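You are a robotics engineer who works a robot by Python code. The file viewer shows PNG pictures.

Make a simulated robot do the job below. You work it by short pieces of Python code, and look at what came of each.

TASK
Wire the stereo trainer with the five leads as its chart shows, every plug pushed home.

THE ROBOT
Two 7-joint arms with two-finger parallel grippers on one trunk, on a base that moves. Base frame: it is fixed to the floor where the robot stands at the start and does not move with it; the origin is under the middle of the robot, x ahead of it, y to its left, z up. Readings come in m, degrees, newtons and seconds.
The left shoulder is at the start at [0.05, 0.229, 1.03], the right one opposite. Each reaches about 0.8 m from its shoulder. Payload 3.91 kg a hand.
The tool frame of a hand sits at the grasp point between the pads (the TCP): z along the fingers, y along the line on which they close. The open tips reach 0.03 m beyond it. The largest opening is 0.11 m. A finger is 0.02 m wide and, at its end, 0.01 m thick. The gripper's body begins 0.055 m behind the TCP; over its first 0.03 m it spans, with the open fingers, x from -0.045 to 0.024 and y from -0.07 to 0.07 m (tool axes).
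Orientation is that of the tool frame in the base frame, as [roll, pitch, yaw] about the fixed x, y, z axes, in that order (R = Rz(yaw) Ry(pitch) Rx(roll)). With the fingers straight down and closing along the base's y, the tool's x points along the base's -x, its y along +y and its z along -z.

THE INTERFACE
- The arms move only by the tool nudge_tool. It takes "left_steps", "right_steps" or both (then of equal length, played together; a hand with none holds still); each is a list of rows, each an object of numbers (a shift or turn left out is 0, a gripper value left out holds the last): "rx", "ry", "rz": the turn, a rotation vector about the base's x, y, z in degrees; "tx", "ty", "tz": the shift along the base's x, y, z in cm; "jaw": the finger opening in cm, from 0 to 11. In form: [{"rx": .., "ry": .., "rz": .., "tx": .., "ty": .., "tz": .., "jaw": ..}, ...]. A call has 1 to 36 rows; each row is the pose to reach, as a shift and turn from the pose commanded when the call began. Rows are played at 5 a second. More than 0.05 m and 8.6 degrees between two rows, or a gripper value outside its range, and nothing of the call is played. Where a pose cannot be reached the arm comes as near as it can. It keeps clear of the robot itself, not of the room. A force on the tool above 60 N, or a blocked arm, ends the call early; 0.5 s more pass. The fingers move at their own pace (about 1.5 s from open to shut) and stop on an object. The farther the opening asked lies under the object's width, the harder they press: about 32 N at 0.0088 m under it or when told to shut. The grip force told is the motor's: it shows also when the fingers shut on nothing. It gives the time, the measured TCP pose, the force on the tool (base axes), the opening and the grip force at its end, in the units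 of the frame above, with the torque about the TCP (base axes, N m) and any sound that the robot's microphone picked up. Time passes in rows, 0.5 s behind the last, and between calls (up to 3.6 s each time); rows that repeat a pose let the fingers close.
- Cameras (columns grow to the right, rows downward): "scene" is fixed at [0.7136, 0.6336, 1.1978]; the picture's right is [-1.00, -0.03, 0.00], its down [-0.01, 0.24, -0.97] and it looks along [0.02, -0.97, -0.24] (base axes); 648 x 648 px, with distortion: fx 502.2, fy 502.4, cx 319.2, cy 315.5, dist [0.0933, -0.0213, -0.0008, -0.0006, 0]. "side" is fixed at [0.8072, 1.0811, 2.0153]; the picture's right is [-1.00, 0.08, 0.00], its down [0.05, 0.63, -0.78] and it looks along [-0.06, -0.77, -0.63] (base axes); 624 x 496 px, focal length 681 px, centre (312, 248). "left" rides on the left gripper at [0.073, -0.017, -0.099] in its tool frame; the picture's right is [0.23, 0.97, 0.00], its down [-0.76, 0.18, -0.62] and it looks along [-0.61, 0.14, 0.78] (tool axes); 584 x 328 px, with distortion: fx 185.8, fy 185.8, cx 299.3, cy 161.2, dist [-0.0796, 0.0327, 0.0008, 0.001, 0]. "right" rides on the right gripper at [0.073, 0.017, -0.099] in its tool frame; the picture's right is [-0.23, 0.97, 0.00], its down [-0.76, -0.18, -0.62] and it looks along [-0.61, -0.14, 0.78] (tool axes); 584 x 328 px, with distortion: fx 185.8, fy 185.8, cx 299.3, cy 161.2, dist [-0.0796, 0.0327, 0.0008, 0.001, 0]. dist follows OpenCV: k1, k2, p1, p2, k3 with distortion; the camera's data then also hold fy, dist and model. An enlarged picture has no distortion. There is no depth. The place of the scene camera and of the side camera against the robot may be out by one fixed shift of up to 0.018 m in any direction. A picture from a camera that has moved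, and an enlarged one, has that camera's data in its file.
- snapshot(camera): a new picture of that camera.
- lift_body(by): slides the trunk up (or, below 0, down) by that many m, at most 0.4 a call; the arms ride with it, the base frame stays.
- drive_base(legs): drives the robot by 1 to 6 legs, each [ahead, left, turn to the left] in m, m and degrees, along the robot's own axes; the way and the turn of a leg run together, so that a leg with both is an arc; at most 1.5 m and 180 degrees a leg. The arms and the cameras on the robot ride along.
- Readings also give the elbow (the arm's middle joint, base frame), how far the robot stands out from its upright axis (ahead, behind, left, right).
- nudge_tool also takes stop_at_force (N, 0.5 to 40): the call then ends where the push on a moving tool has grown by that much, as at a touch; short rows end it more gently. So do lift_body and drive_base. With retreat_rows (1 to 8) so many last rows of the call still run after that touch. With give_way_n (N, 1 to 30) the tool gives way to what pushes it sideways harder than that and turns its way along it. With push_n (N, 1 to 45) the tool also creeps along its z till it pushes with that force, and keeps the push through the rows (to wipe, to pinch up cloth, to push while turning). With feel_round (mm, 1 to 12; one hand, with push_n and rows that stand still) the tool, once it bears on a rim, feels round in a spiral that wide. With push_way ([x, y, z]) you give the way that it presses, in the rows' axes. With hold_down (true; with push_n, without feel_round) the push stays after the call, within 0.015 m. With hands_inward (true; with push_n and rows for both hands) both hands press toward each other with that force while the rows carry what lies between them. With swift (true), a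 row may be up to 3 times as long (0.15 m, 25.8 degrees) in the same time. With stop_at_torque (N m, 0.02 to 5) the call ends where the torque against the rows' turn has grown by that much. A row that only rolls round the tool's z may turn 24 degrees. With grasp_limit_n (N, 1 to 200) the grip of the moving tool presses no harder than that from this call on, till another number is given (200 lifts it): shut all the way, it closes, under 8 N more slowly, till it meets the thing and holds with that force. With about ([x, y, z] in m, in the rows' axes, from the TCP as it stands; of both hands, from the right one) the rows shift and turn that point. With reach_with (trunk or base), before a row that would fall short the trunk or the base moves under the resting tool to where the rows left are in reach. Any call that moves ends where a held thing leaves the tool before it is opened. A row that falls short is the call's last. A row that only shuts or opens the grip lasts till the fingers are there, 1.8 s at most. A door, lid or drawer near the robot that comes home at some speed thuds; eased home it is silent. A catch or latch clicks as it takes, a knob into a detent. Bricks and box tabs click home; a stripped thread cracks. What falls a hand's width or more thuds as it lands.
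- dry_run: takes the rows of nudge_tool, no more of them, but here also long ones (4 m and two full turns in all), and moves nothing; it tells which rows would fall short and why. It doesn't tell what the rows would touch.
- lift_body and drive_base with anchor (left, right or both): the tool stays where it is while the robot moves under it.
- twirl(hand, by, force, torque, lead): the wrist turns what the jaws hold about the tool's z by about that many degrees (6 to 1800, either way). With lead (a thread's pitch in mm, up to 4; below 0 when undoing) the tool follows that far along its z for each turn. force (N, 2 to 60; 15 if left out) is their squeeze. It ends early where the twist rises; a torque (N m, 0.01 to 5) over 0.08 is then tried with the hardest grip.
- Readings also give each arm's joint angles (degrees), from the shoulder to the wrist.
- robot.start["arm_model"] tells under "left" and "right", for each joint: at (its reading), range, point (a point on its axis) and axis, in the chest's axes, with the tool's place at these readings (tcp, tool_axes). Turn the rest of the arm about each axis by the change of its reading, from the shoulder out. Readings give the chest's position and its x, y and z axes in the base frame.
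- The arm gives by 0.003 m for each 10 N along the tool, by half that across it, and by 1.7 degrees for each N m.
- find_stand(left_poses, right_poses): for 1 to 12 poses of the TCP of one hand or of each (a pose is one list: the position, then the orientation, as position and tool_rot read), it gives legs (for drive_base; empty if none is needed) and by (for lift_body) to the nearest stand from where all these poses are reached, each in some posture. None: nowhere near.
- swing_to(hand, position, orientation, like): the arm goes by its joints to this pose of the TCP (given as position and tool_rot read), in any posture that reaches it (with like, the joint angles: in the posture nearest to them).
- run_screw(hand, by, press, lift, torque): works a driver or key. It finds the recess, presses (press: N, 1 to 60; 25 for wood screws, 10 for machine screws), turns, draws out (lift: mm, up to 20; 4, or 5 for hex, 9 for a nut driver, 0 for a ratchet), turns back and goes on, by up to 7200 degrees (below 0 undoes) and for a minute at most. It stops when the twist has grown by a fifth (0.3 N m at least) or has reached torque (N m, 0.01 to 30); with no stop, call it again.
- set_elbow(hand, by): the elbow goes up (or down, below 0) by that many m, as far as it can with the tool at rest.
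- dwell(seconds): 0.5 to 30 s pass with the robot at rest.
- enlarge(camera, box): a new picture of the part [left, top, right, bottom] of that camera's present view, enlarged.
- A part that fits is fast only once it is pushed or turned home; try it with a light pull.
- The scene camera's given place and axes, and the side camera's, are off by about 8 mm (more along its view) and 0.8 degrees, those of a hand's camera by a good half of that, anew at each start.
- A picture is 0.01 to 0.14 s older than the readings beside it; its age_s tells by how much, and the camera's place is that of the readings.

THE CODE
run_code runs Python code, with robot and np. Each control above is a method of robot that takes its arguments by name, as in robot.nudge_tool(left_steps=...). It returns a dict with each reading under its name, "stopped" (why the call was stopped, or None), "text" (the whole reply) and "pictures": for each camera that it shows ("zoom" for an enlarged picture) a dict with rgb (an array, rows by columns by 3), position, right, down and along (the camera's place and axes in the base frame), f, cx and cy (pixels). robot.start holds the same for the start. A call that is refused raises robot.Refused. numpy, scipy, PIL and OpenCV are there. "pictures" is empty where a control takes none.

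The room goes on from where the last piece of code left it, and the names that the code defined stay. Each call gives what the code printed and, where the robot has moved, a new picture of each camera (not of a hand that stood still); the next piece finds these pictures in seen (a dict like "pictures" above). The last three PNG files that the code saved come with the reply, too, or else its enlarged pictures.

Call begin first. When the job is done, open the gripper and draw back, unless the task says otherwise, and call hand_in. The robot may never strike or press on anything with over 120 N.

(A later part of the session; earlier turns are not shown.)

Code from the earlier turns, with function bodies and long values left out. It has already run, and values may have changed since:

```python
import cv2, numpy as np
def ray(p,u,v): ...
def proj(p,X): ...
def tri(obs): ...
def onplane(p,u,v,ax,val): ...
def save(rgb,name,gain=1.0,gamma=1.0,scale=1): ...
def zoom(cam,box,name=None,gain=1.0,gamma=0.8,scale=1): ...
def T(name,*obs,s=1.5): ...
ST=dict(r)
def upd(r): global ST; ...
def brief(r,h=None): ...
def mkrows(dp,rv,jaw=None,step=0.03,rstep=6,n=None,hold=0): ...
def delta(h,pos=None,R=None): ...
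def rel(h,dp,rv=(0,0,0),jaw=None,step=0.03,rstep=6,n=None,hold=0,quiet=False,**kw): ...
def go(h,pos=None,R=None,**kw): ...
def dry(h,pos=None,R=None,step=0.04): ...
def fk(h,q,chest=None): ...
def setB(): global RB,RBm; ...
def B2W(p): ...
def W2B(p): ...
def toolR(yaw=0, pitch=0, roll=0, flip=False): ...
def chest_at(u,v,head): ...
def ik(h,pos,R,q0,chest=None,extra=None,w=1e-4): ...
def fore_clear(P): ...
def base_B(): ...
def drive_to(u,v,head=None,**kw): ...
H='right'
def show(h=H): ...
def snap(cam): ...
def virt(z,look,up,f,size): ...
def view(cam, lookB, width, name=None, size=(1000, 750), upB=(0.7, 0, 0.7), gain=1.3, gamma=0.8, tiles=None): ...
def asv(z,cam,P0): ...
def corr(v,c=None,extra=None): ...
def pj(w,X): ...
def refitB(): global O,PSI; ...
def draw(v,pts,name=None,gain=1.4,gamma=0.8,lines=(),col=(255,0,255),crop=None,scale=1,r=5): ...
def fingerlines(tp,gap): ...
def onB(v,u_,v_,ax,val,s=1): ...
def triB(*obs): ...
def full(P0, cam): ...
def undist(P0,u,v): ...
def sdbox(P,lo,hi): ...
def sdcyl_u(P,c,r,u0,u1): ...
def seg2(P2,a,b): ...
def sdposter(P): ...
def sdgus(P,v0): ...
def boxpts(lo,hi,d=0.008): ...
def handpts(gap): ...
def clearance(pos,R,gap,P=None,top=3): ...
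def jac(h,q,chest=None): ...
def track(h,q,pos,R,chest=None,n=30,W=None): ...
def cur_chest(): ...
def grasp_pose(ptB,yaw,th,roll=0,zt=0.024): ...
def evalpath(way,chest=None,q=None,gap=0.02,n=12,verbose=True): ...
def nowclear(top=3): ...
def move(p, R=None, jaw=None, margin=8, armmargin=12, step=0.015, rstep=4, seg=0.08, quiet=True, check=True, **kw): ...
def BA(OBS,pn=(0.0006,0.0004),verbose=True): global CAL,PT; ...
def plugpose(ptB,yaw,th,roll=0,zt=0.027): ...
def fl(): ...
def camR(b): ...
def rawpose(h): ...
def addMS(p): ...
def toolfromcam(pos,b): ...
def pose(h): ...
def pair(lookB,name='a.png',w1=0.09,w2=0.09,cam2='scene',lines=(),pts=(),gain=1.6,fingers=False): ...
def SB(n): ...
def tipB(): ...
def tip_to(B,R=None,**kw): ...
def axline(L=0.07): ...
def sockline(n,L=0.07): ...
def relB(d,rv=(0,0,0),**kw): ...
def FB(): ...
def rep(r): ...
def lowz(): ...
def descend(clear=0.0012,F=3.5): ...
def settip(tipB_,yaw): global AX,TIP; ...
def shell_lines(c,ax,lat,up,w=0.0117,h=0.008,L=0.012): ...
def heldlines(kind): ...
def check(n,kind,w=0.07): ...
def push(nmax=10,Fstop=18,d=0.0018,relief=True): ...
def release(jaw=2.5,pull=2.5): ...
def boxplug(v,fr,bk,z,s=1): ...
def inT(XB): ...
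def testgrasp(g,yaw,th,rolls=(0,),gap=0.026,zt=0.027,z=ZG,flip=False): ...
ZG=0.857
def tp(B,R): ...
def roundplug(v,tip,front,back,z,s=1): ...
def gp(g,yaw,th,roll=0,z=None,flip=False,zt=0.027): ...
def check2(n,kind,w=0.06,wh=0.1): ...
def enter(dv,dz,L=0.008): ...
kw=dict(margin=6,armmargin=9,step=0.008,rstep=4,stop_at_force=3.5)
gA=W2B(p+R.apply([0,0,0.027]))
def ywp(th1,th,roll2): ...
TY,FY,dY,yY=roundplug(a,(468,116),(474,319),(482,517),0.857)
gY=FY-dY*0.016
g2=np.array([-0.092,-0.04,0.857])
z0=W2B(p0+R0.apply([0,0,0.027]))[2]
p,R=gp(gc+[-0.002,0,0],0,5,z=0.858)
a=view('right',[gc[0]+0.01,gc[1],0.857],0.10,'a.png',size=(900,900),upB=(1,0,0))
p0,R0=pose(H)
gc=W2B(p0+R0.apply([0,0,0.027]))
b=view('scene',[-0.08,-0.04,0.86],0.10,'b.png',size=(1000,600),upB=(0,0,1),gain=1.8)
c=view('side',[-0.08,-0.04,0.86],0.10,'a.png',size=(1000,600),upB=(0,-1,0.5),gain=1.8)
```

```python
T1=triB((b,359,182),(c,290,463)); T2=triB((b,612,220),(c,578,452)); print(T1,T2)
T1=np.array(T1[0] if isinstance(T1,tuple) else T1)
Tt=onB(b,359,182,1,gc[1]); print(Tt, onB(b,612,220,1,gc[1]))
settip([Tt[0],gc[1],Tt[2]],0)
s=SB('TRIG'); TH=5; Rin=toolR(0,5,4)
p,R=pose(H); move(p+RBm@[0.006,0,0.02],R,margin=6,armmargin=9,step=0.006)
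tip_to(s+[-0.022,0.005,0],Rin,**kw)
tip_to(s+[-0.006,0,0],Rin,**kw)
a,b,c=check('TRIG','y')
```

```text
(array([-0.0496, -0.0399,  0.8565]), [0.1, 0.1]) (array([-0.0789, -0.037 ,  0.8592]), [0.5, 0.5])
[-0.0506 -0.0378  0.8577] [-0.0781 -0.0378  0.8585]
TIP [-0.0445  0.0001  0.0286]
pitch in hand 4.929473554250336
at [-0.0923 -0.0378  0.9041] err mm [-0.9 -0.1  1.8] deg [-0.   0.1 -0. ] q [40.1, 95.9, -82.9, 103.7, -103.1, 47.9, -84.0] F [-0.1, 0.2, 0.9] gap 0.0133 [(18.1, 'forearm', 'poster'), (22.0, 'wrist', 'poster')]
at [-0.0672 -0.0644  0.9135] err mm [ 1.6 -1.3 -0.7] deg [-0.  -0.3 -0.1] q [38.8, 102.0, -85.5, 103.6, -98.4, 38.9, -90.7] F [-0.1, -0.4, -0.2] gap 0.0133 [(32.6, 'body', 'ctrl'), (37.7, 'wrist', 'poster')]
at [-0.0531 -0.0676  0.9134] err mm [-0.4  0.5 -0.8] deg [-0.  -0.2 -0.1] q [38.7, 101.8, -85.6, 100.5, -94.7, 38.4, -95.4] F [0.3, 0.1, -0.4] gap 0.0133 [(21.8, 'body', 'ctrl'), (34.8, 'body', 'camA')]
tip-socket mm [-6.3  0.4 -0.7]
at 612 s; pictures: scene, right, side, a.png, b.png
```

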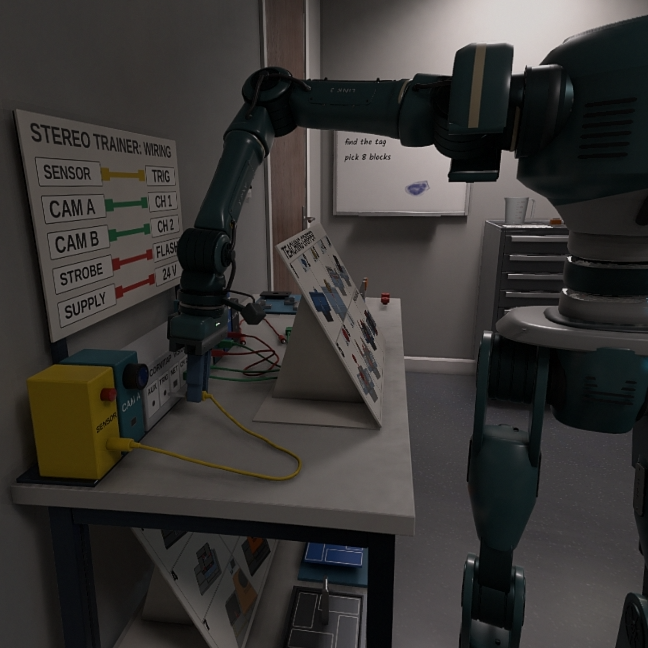

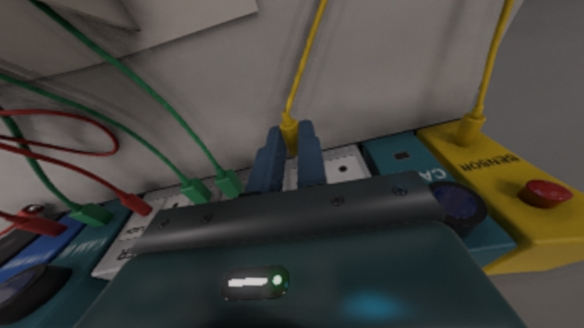

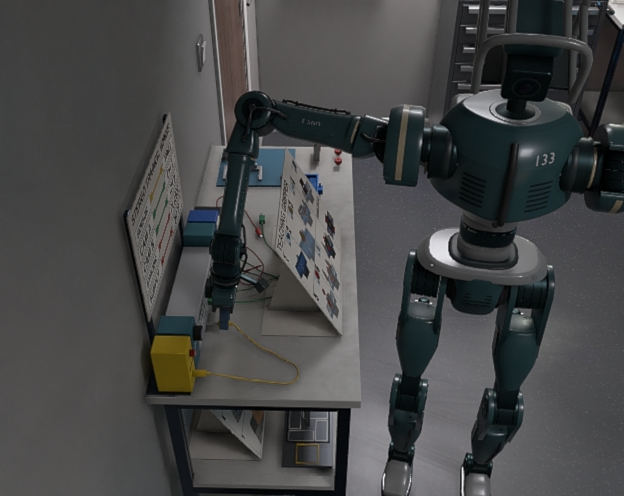

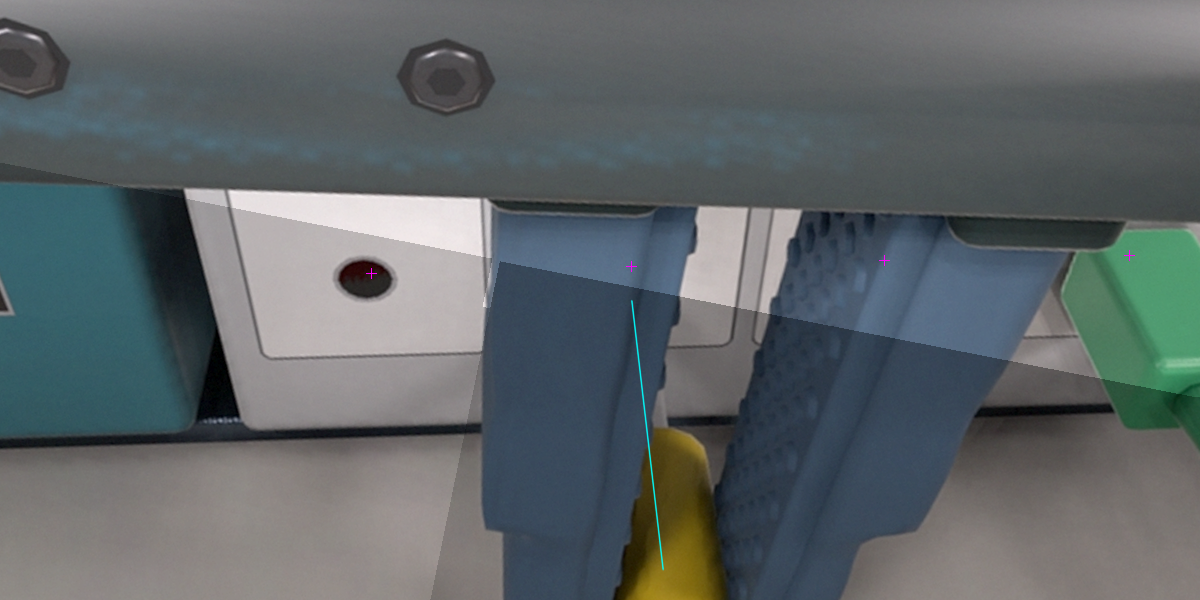

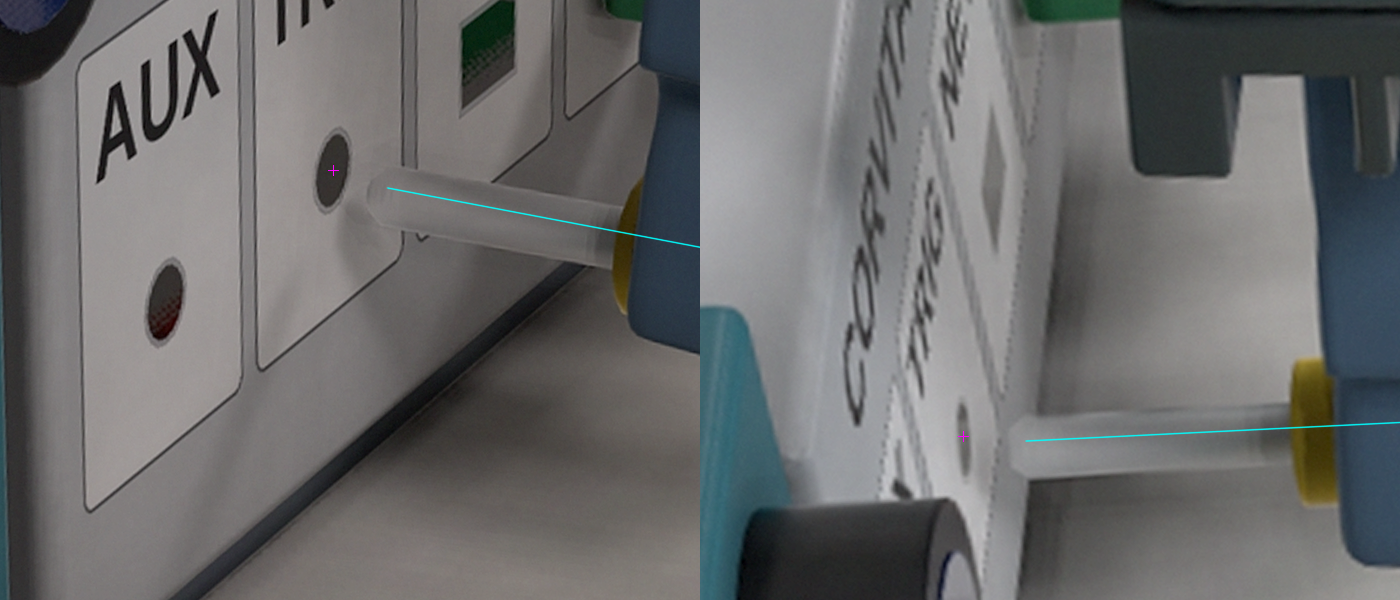

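```python
enter(-0.0002,0.0013,L=0.014)
a,b,c=check('TRIG','y')
```

```text
tip [-0.005  -0.0663  0.8906] F [-0.3 -0.   0.3] gap 0.0133 []
tip [ 0.0081 -0.0651  0.8913] F [-0.  -0.8  0.8] gap 0.0133 []
tip-socket mm [8.1 1.2 1.6]
at 617 s; pictures: scene, right, side, a.png, b.png
```

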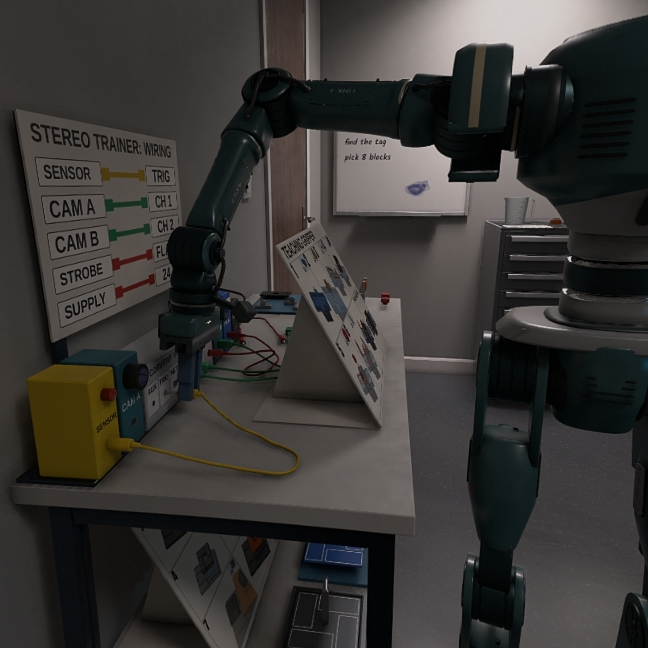

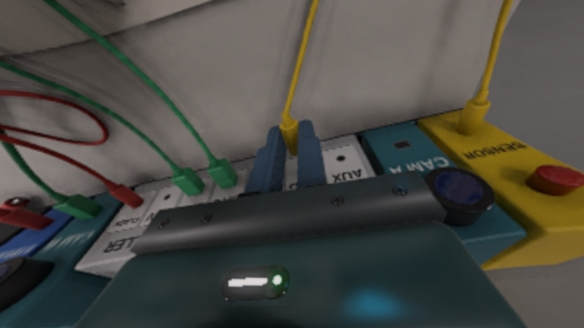

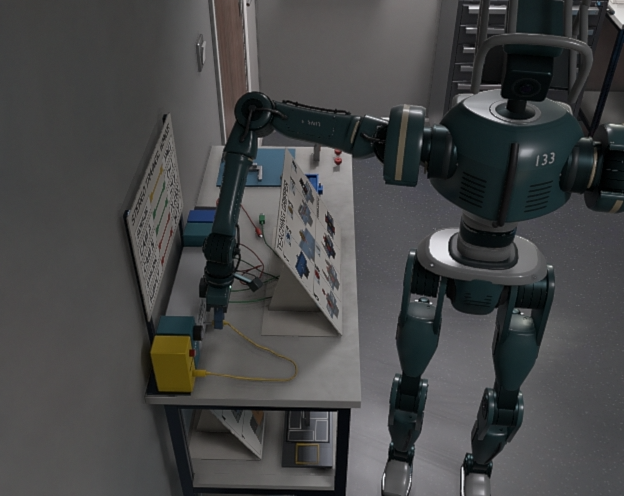

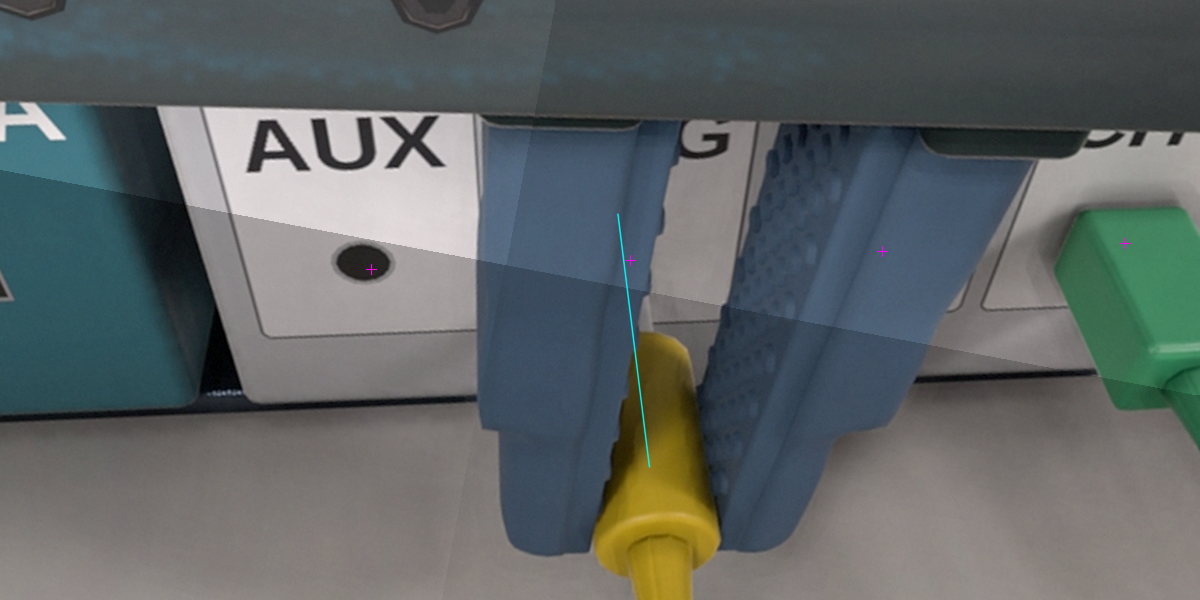

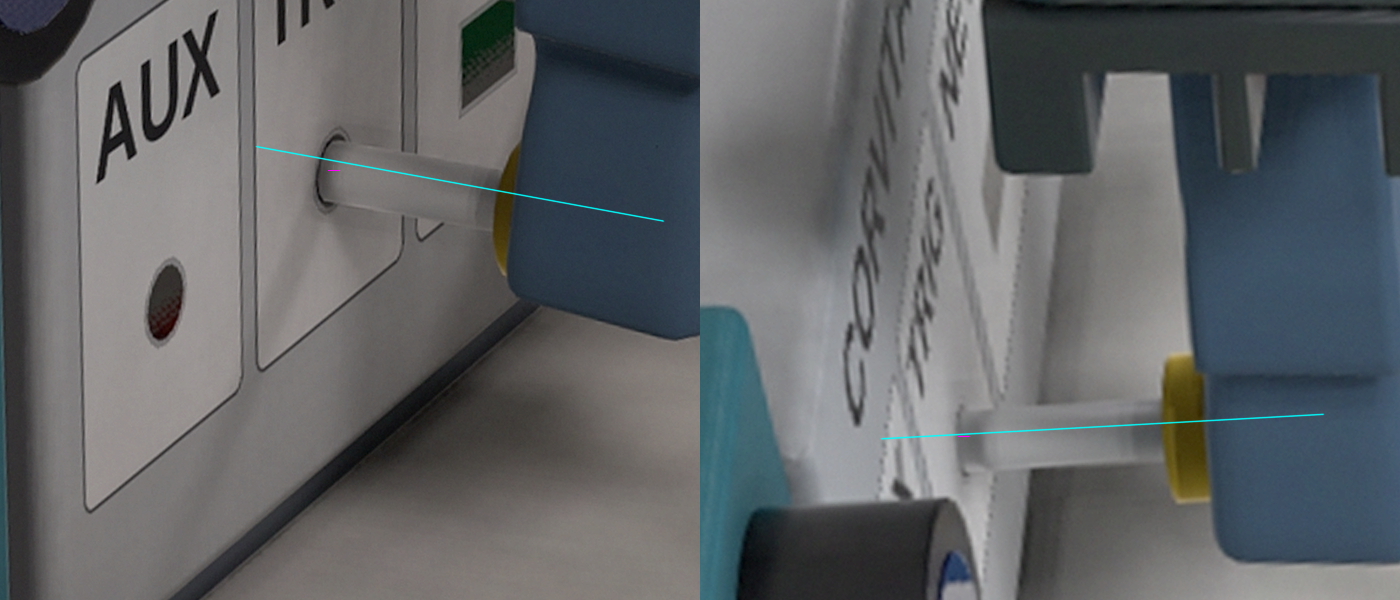

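```python
sn=push(20,d=0.002); print(sn, nowclear(3))
a,b,c=check('TRIG','y')
```

```text
tip [ 0.0085 -0.0658  0.8903] F [-1.5 -2.3  0.5] gap 0.0133 []
tip [ 0.009  -0.0656  0.8906] F [-2.7 -3.3  0.1] gap 0.0133 []
tip [ 0.0126 -0.0656  0.8915] F [-3.2 -0.4  2.2] gap 0.0133 []
tip [ 0.0145 -0.065   0.8908] F [-2.5 -0.8 -0.8] gap 0.0133 []
tip [ 0.0152 -0.0659  0.8913] F [-4.1 -2.1  1.4] gap 0.0133 []
tip [ 0.0174 -0.0663  0.8903] F [-6.2 -2.   2.5] gap 0.0133 []
tip [ 0.0166 -0.0658  0.8912] F [-7.1 -1.6 -0.1] gap 0.0133 []
tip [ 0.018  -0.0654  0.8907] F [-10.8  -1.8   2.3] gap 0.0133 []
tip [ 0.0212 -0.0658  0.8901] F [-8.9 -1.5  2.1] gap 0.0133 []
tip [ 0.0226 -0.0649  0.8905] F [-9.  -1.8  0.9] gap 0.0133 []
tip [ 0.0245 -0.0649  0.8904] F [-9.2 -2.2  0.6] gap 0.0133 []
tip [ 0.0256 -0.0654  0.8905] F [-9.1 -1.5  1.5] gap 0.0133 []
tip [ 0.0276 -0.0662  0.8913] F [-9.8 -2.4  3.2] gap 0.0133 ['heard: snap']
tip [ 0.0292 -0.0658  0.8907] F [-13.2  -2.    2.6] gap 0.0133 []
tip [ 0.0285 -0.0651  0.8905] F [-16.6  -3.2   1.1] gap 0.0133 []
tip [ 0.0284 -0.0657  0.8906] F [-20.2  -1.5   1.8] gap 0.0133 []
True [(5.8, 'fingers', 'ctrl'), (15.2, 'body', 'camA'), (16.8, 'body', 'ctrl')]
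tip-socket mm [28.4  0.6  0.9]
at 631 s; pictures: scene, right, side, a.png, b.png
```

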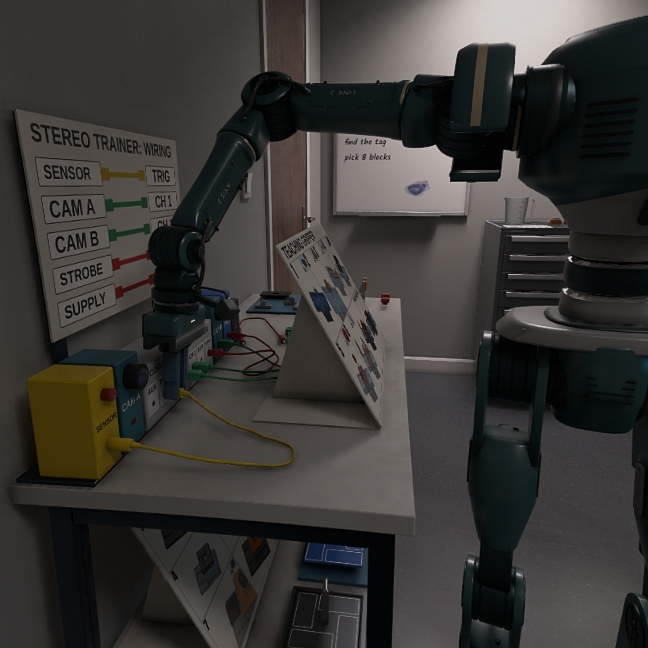

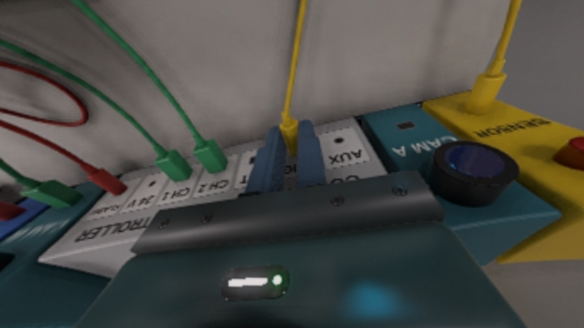

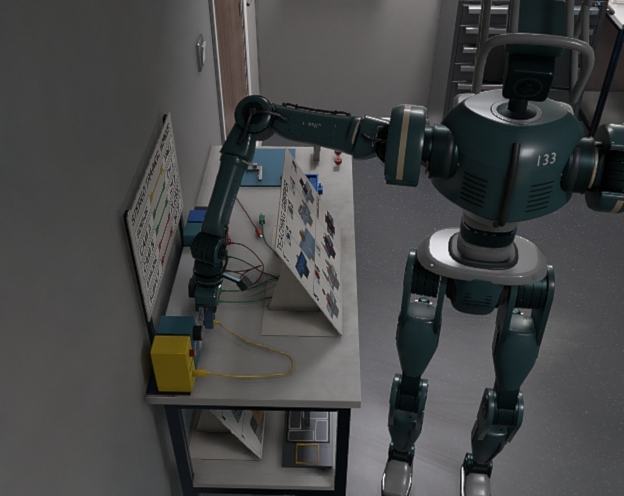

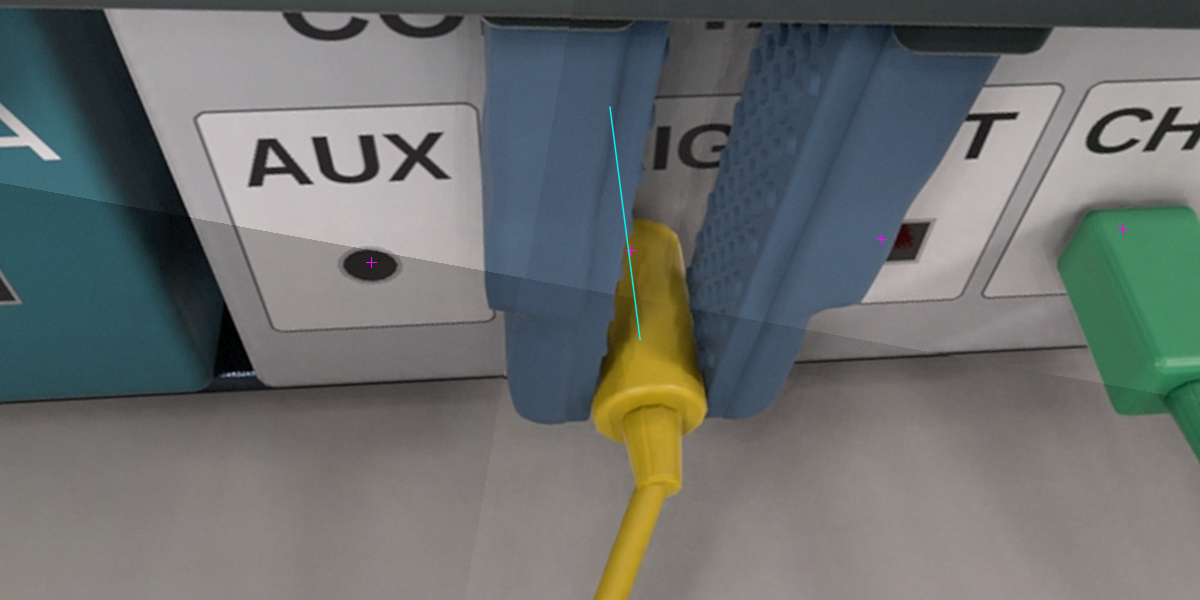

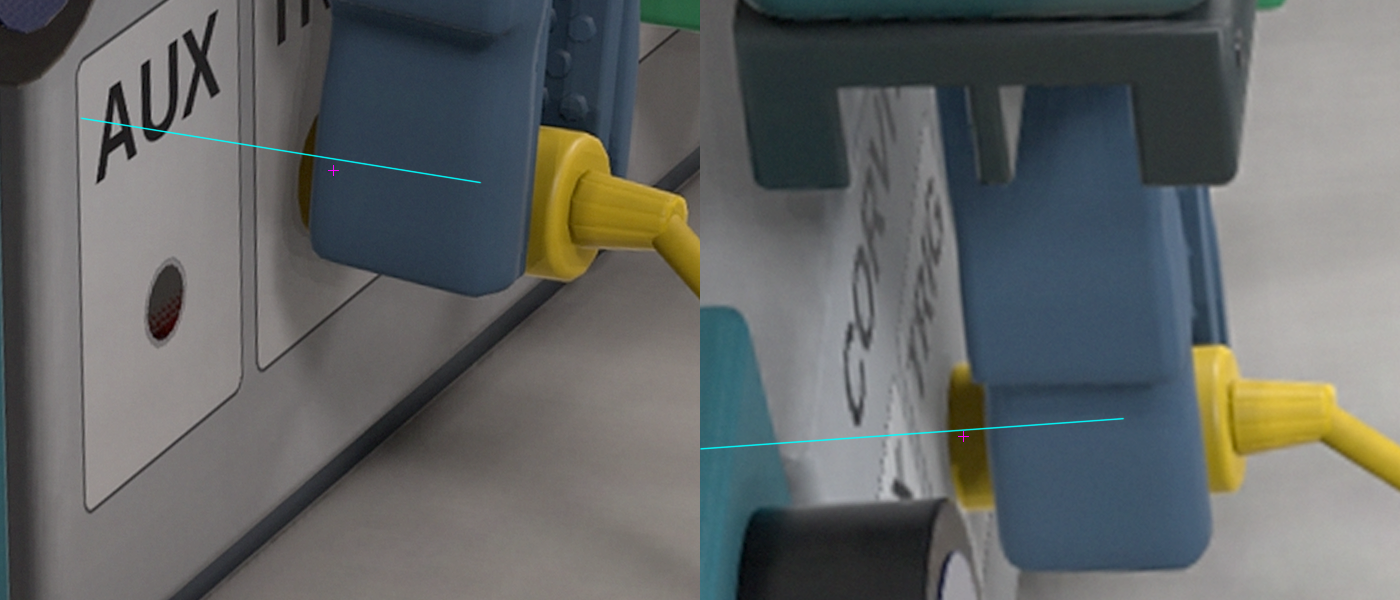

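```python
release(2.5)
p,R=pose(H); move(p+RBm@[-0.012,0,0.03],R,margin=0,step=0.008,stop_at_force=4)
move(B2W([-0.035,-0.075,1.03]),toolR(0,0),margin=6)
move(B2W([-0.055,-0.07,1.14]),toolR(-50,0),margin=8)
b=view('scene',[-0.06,-0.04,0.88],0.25,'b.png',size=(1100,800),upB=(0,0,1))
sA=SB('CAMA')
def awp(th,roll=0):
    return [('hi',gp([-0.04,0.0,0],-20,th,roll,z=1.06)),('ab',gp([-0.045,sA[1],0],0,th,roll,z=0.96)),('pre',gp(sA+[-0.036,0,0],0,th,roll)),('in',gp(sA+[-0.019,0,0],0,th,roll))]
for v0 in(-0.3,-0.22,-0.14,-0.06):
    print(v0); evalpath(awp(22),chest_at(-0.664,v0,80.5))
```

```text
tip [ 0.028  -0.0654  0.8907] F [-10.8  -1.    1.1] gap 0.0133 []
tip [ 0.0286 -0.0649  0.891 ] F [-0.7  1.3 -4. ] gap 0.0133 []
tip [ 0.0278 -0.0658  0.89  ] F [ 0.1  1.1 -0.7] gap 0.0133 []
tip [ 0.0282 -0.0653  0.8902] F [ 4.1  2.8 -1.5] gap 0.0133 []
moved under pull mm -0.2
tip [ 0.0284 -0.0652  0.891 ] F [ 2.8  1.  -0.7] gap 0.0133 []
tip [ 0.0277 -0.0655  0.8902] F [0.1 0.5 0. ] gap 0.0255 []
at [-0.0308 -0.067   0.9455] err mm [0.4 0.5 0.9] deg [0.  0.1 0.1] q [42.6, 104.9, -84.4, 98.8, -88.5, 43.3, -103.6] F [-0.2, 0.2, -0.7] gap 0.0255 [(18.0, 'fingers', 'ctrl'), (30.2, 'body', 'camA')]
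at [-0.0343 -0.075   1.0318] err mm [ 0.7 -0.   1.8] deg [-0.4 -0.   0.1] q [45.0, 112.1, -73.7, 100.8, -78.3, 62.2, -111.0] F [0.3, -0.1, -0.4] gap 0.0255 [(37.9, 'camera', 'poster'), (55.2, 'fingers', 'ctrl')]
at [-0.0548 -0.0696  1.1381] err mm [ 0.2  0.4 -1.9] deg [0.1 0.1 0. ] q [44.2, 120.7, -57.7, 106.1, -71.2, 75.9, -59.6] F [-0.2, -0.2, -0.9] gap 0.0255 [(78.0, 'body', 'chart'), (89.9, 'fingers', 'poster')]
-0.3
   hi       err 0.000 [  39.   76.  -32.   94. -122.  106.  -72.] elb [-0.13 -0.27  1.22] [(41.7, 'elbow', 'poster')] [(41.7, 'elbow', 'poster')]
   ab       err 0.000 [  30.   72.  -38.   92. -127.   86.  -85.] elb [-0.13 -0.27  1.2 ] [(16.2, 'elbow', 'poster')] [(16.2, 'elbow', 'poster')]
   pre      err 0.000 [  27.   67.  -41.   83. -132.   77.  -86.] elb [-0.14 -0.26  1.17] [(-13.9, 'elbow', 'poster')] [(-13.9, 'elbow', 'poster')]
   in       err 0.000 [  28.   67.  -41.   80. -131.   76.  -89.] elb [-0.14 -0.26  1.17] [(-13.8, 'elbow', 'poster')] [(-13.8, 'elbow', 'poster')]
-0.22
   hi       err 0.000 [  30.  100.  -41.  108. -105.   87.  -66.] elb [-0.13 -0.27  1.32] [(65.1, 'body', 'poster')] [(112.4, 'forearm', 'chart')]
   ab       err 0.000 [  24.   92.  -48.  105. -118.   70.  -76.] elb [-0.12 -0.25  1.28] [(45.7, 'forearm', 'poster')] [(45.7, 'forearm', 'poster')]
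   pre      err 0.000 [  21.   85.  -51.   97. -124.   64.  -75.] elb [-0.12 -0.23  1.24] [(12.7, 'body', 'camA')] [(12.8, 'forearm', 'poster')]
   in       err 0.000 [  21.   84.  -51.   93. -123.   63.  -78.] elb [-0.12 -0.23  1.24] [(6.1, 'body', 'camA')] [(14.6, 'forearm', 'poster')]
-0.14
   hi       err 0.000 [  35.  118.  -58.  117. -100.   71.  -67.] elb [-0.16 -0.24  1.39] [(67.9, 'body', 'poster')] [(112.4, 'forearm', 'chart')]
   ab       err 0.000 [  30.  107.  -67.  115. -118.   56.  -72.] elb [-0.14 -0.21  1.35] [(57.2, 'forearm', 'poster')] [(57.2, 'forearm', 'poster')]
   pre      err 0.000 [  27.   98.  -72.  106. -126.   50.  -67.] elb [-0.13 -0.18  1.3 ] [(12.7, 'body', 'camA')] [(25.4, 'forearm', 'poster')]
   in       err 0.000 [  27.   98.  -71.  103. -123.   49.  -71.] elb [-0.13 -0.18  1.3 ] [(6.1, 'body', 'camA')] [(27.0, 'forearm', 'poster')]
-0.06
   hi       err 0.000 [  41.  131.  -73.  124. -100.   60.  -73.] elb [-0.21 -0.21  1.43] [(67.9, 'body', 'poster')] [(115.6, 'forearm', 'chart')]
   ab       err 0.000 [  39.  118.  -86.  121. -123.   46.  -72.] elb [-0.16 -0.17  1.38] [(59.4, 'wrist', 'poster')] [(61.7, 'forearm', 'poster')]
   pre      err 0.000 [  39.  107.  -94.  112. -133.   41.  -63.] elb [-0.14 -0.14  1.34] [(12.7, 'body', 'camA')] [(32.3, 'forearm', 'poster')]
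   in       err 0.000 [  38.  107.  -93.  109. -130.   39.  -67.] elb [-0.14 -0.14  1.34] [(6.1, 'body', 'camA')] [(33.7, 'forearm', 'poster')]
at 645 s; pictures: scene, right, side, b.png
```

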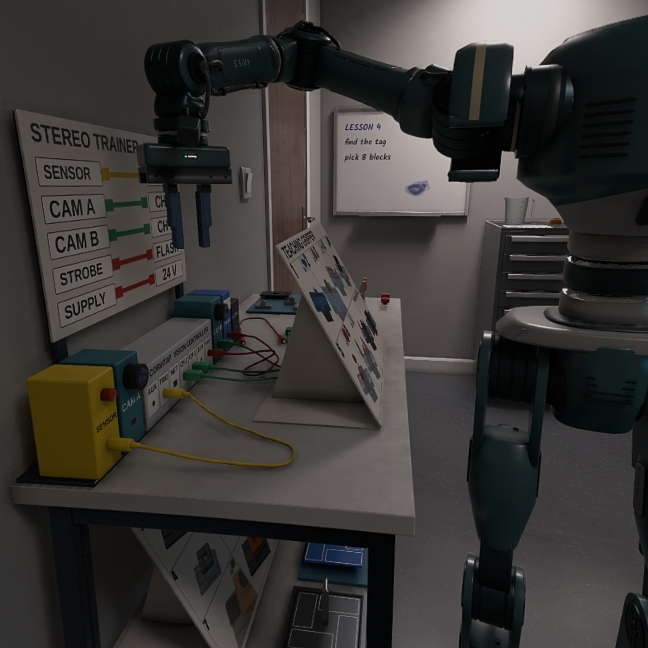

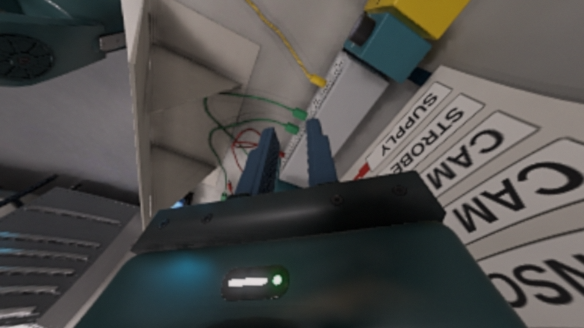

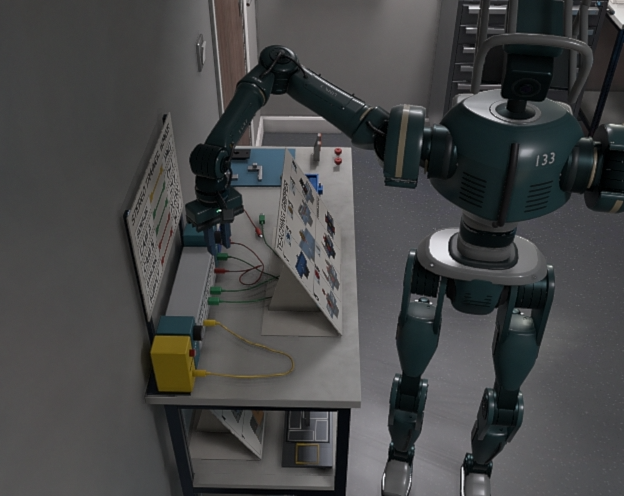

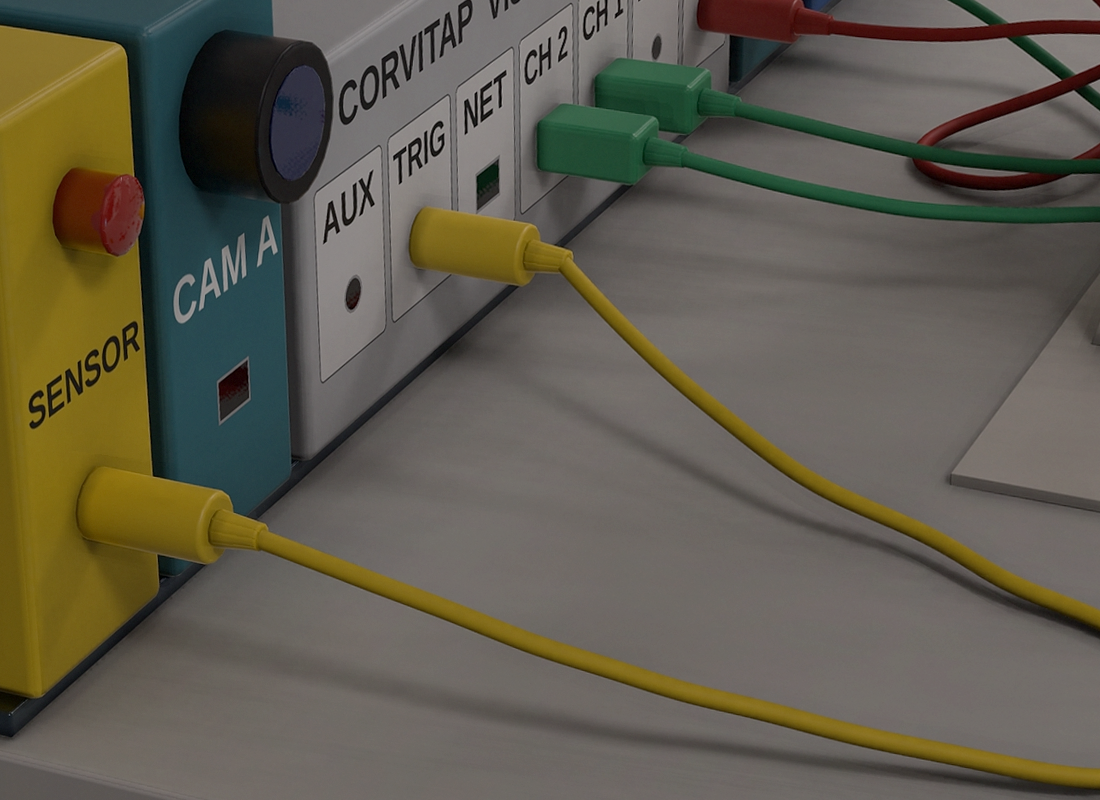

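```python
drive_to(-0.664,-0.56)
show(); print(nowclear(3))
testgrasp(gA,-85,22)
p,R=gp(gA,-85,22,z=ZG)
move(B2W([-0.07,-0.46,1.03]),R,jaw=2.6,margin=8)
move(p+[0,0,0.035],R,margin=8,step=0.01,stop_at_force=4)
a=view('right',[gA[0],gA[1],0.857],0.10,'a.png',size=(900,900),upB=(1,0,0))
```

```text
base [-0.667 -0.562 80.837] stopped None
tcpB [-0.0565 -0.4161  1.139 ] elbB [-0.173 -0.686  1.396] wristB [-0.057 -0.417  1.329] poster clear 0.226 chestB [-0.664 -0.562  1.286]
[(82.1, 'body', 'chart'), (88.4, 'fingers', 'poster'), (92.7, 'body', 'poster')]
-85 22 0 err 0.000 [ 26.  97. -80. 103. -99.  57.  -3.] [(16.5, 'forearm', 'poster'), (18.6, 'body', 'parts'), (29.1, 'wrist', 'gusF')]
at [-0.0698 -0.4617  1.0278] err mm [ 0.2 -1.7 -2.2] deg [ 0.   0.2 -0.3] q [27.2, 110.5, -60.6, 106.6, -85.0, 76.6, -13.4] F [-0.5, -0.4, -0.3] gap 0.0255 [(39.8, 'body', 'poster'), (56.5, 'body', 'gusF')]
at [-0.0997 -0.5047  0.9175] err mm [ 0.7 -0.7  0.4] deg [ 0.1 -0.1  0.1] q [19.7, 102.8, -72.9, 107.4, -95.8, 58.4, -4.0] F [-0.5, 1.6, 0.1] gap 0.0255 [(18.9, 'wrist', 'poster'), (19.0, 'forearm', 'poster')]
at 656 s; pictures: scene, right, left, side, a.png
```

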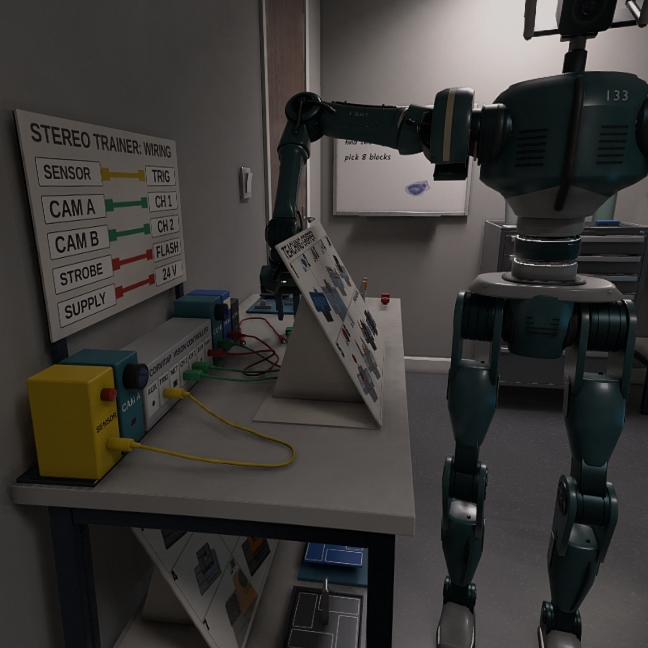

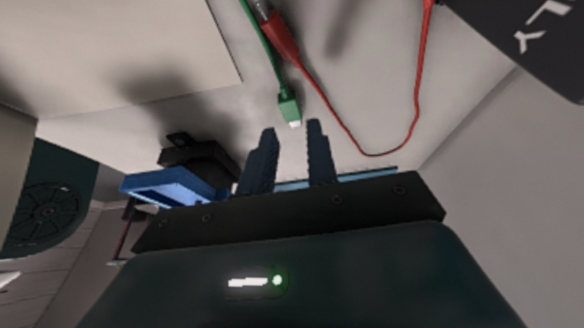

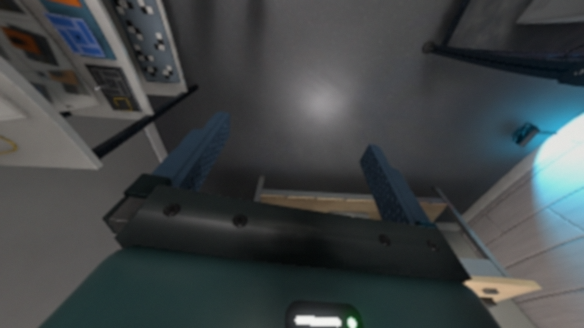

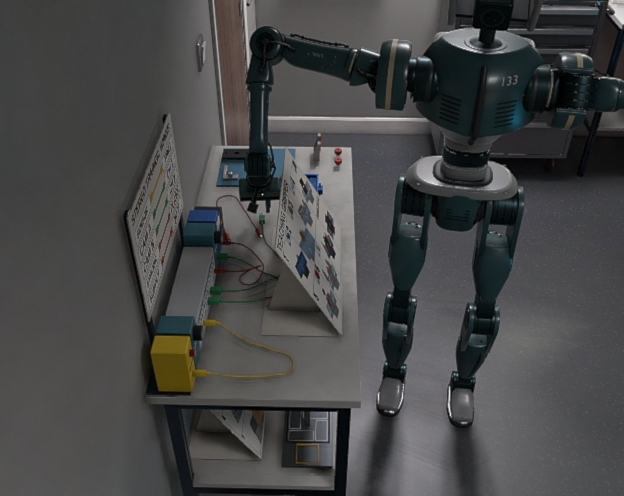

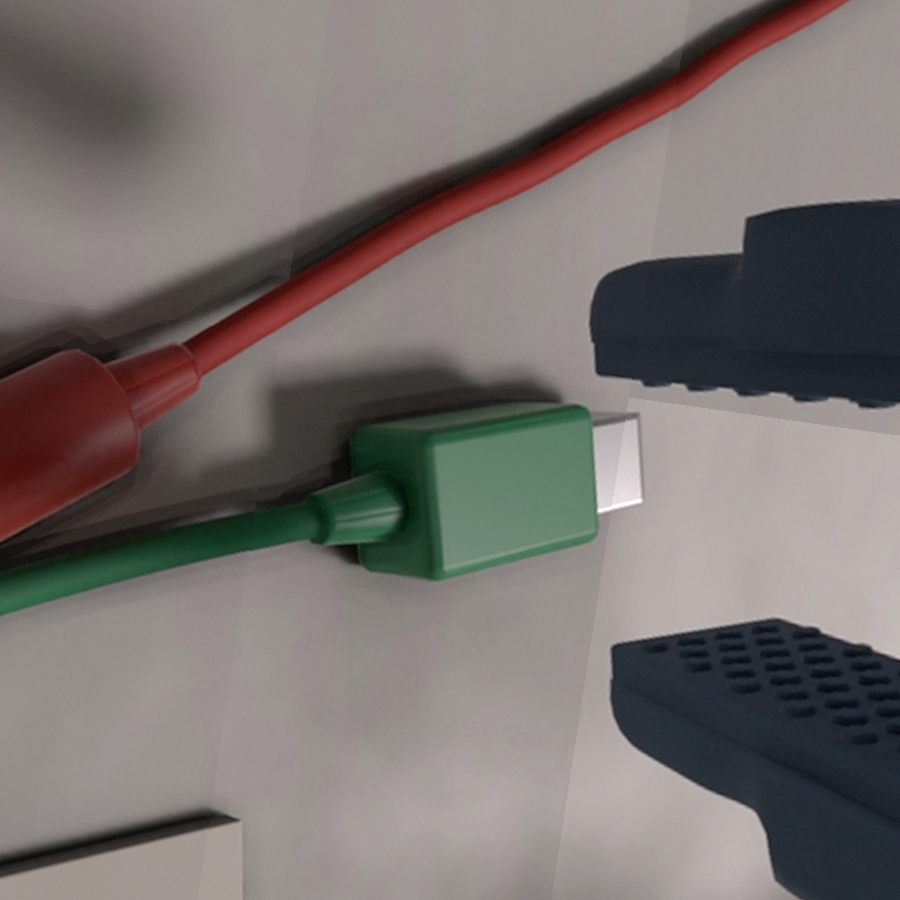

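```python
Fa,da,ya=boxplug(a,[(590,406),(598,540)],[(428,432),(438,579)],0.8635)
g=Fa-da*0.018
p,R=gp(g,-85,22,z=ZG+0.007)
move(p,R,margin=6,armmargin=9,step=0.006,stop_at_force=4)
descend(0.0005)
if lowz()>0.8512: rel(H,[0,0,-(lowz()-0.8500)],n=2,hold=2,stop_at_force=3.5,quiet=True)
print('grip point',W2B(pose(H)[0]+pose(H)[1].apply([0,0,0.027])),g,lowz())
r=rel(H,[0,0,0],jaw=0,n=1,hold=3,quiet=True); print(ST[H+'_finger_gap'],FB(),lowz(),nowclear(2))
a=view('right',[g[0],g[1],0.857],0.08,'a.png',size=(900,900),upB=(1,0,0))
```

```text
front [-0.0976 -0.5306  0.8635] back [-0.0999 -0.5048  0.8635] len 0.0258 w 0.0162 yaw -84.9
at [-0.102  -0.5001  0.8871] err mm [-1.9  2.4 -1.9] deg [ 0.1 -0.   0.2] q [18.6, 98.0, -73.4, 103.9, -98.1, 57.2, -2.6] F [0.1, 0.3, -0.2] gap 0.0255 [(15.1, 'forearm', 'poster'), (19.5, 'body', 'parts')]
low 0.8530 F [ 0.2  0.1 -0.1] tcp [-0.1002 -0.5023  0.8846] [(15.4, 'forearm', 'poster')]
t 660.0 stopped: stopped in row 4 (right hand): the force on the tool changed by as much as was asked; the commanded pose now lies on the row's line, as far along as the tool got
  right [0.8279, -0.4882, 0.8832] [179.9, 22.0, 89.1] F [-0.3, -0.4, 0.2] gap 0.0255 gf 0.1 q [18.2, 97.1, -73.6, 103.0, -98.6, 56.7, -2.4] elb [0.7981, -0.5832, 1.3051]
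  # right joints allow a turn about the tool's z of: [170.0, -170.0]
  # stops so far: 1
  # stopped in row 4 (right hand): the force on the tool changed by as much as was asked; the commanded pose now lies on the row's line, as far along as the tool got
grip point [-0.1003 -0.512   0.8564] [-0.0992 -0.5126  0.8635] 0.8498454676753949
0.0158 [-0.4 -0.1  0.1] 0.8553530545775386 [(15.0, 'forearm', 'poster'), (19.4, 'body', 'parts')]
at 662 s; pictures: scene, right, side, a.png
```

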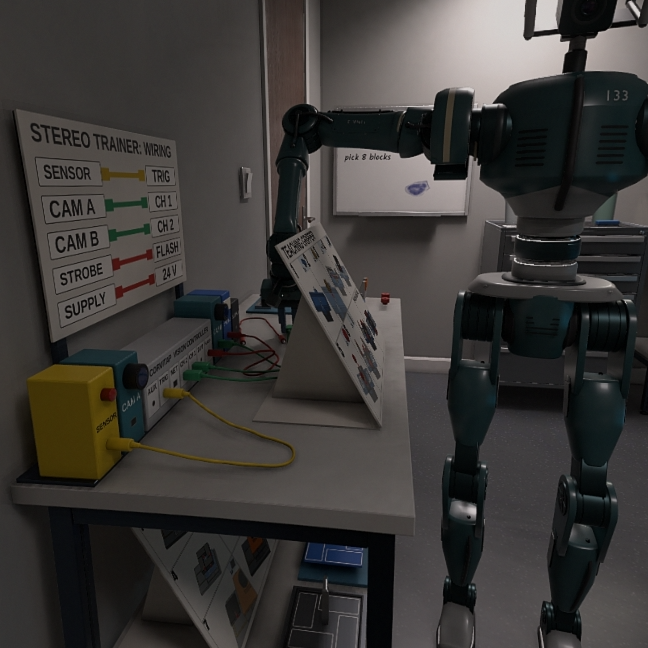

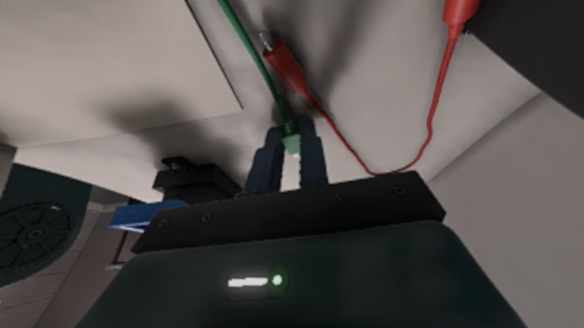

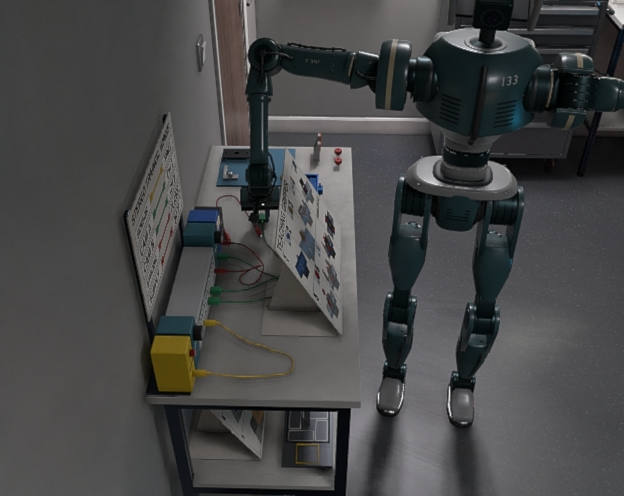

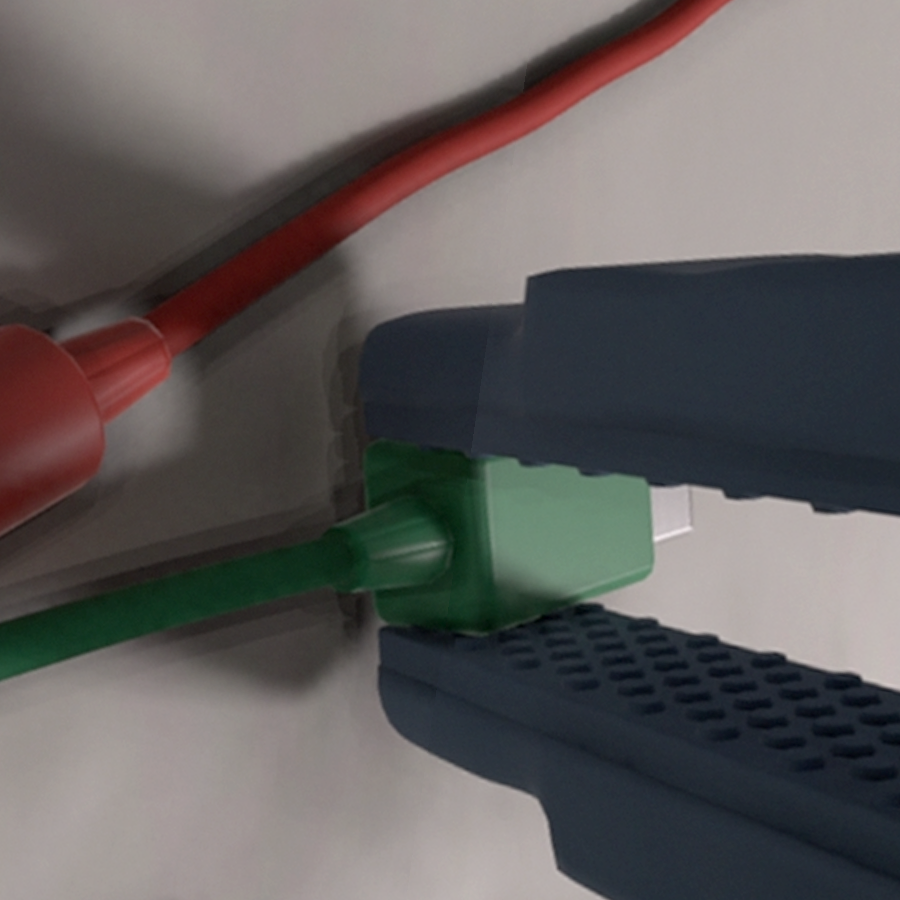

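```python
dzr=lowz()-0.8500
F1=onB(a,653,577,2,0.8635+dzr); B1=onB(a,492,632,2,0.8635+dzr); print(dzr,F1,B1,np.linalg.norm(F1-B1))
d_=np.array([np.cos(np.radians(-85)),np.sin(np.radians(-85)),0]); lat_=np.array([-d_[1],d_[0],0])
tipb=F1+lat_*0.0078+d_*0.012; settip([tipb[0],tipb[1],ZG+0.0003+dzr],-85)
p,R=pose(H)
move(p+RBm@[0.012,0.0,0.04],R,margin=6,armmargin=9,step=0.008,stop_at_force=4)
tip_to([-0.065,-0.47,1.02],toolR(-85,22),step=0.01,stop_at_force=4)
b=view('side',[-0.08,-0.32,0.92],0.5,'b.png',size=(1100,900),upB=(0,-1,0.5))
c=view('scene',[-0.08,-0.30,0.93],0.35,'a.png',size=(1000,900),upB=(0,0,1))
```

```text
0.005353054577538652 [-0.1065 -0.5296  0.8689] [-0.1088 -0.5044  0.8689] 0.025302678639712223
TIP [-0.0278  0.0002  0.0373]
pitch in hand 21.869035171742198
at [-0.0893 -0.502   0.9244] err mm [ 0.2 -0.7 -2.5] deg [-0.1  0.  -0. ] q [19.6, 103.7, -71.5, 106.2, -93.9, 59.2, -6.5] F [-0.6, -0.2, -0.6] gap 0.0158 [(27.2, 'wrist', 'poster'), (28.9, 'forearm', 'poster')]
at [-0.0685 -0.4297  1.0437] err mm [-0.1  0.6 -0.5] deg [ 0.  -0.1  0.2] q [25.7, 106.9, -52.5, 104.0, -85.3, 83.4, -12.4] F [0.2, -0.1, -0.5] gap 0.0157 [(40.5, 'body', 'poster'), (56.4, 'body', 'gusF')]
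at 671 s; pictures: scene, right, side, b.png, a.png
```

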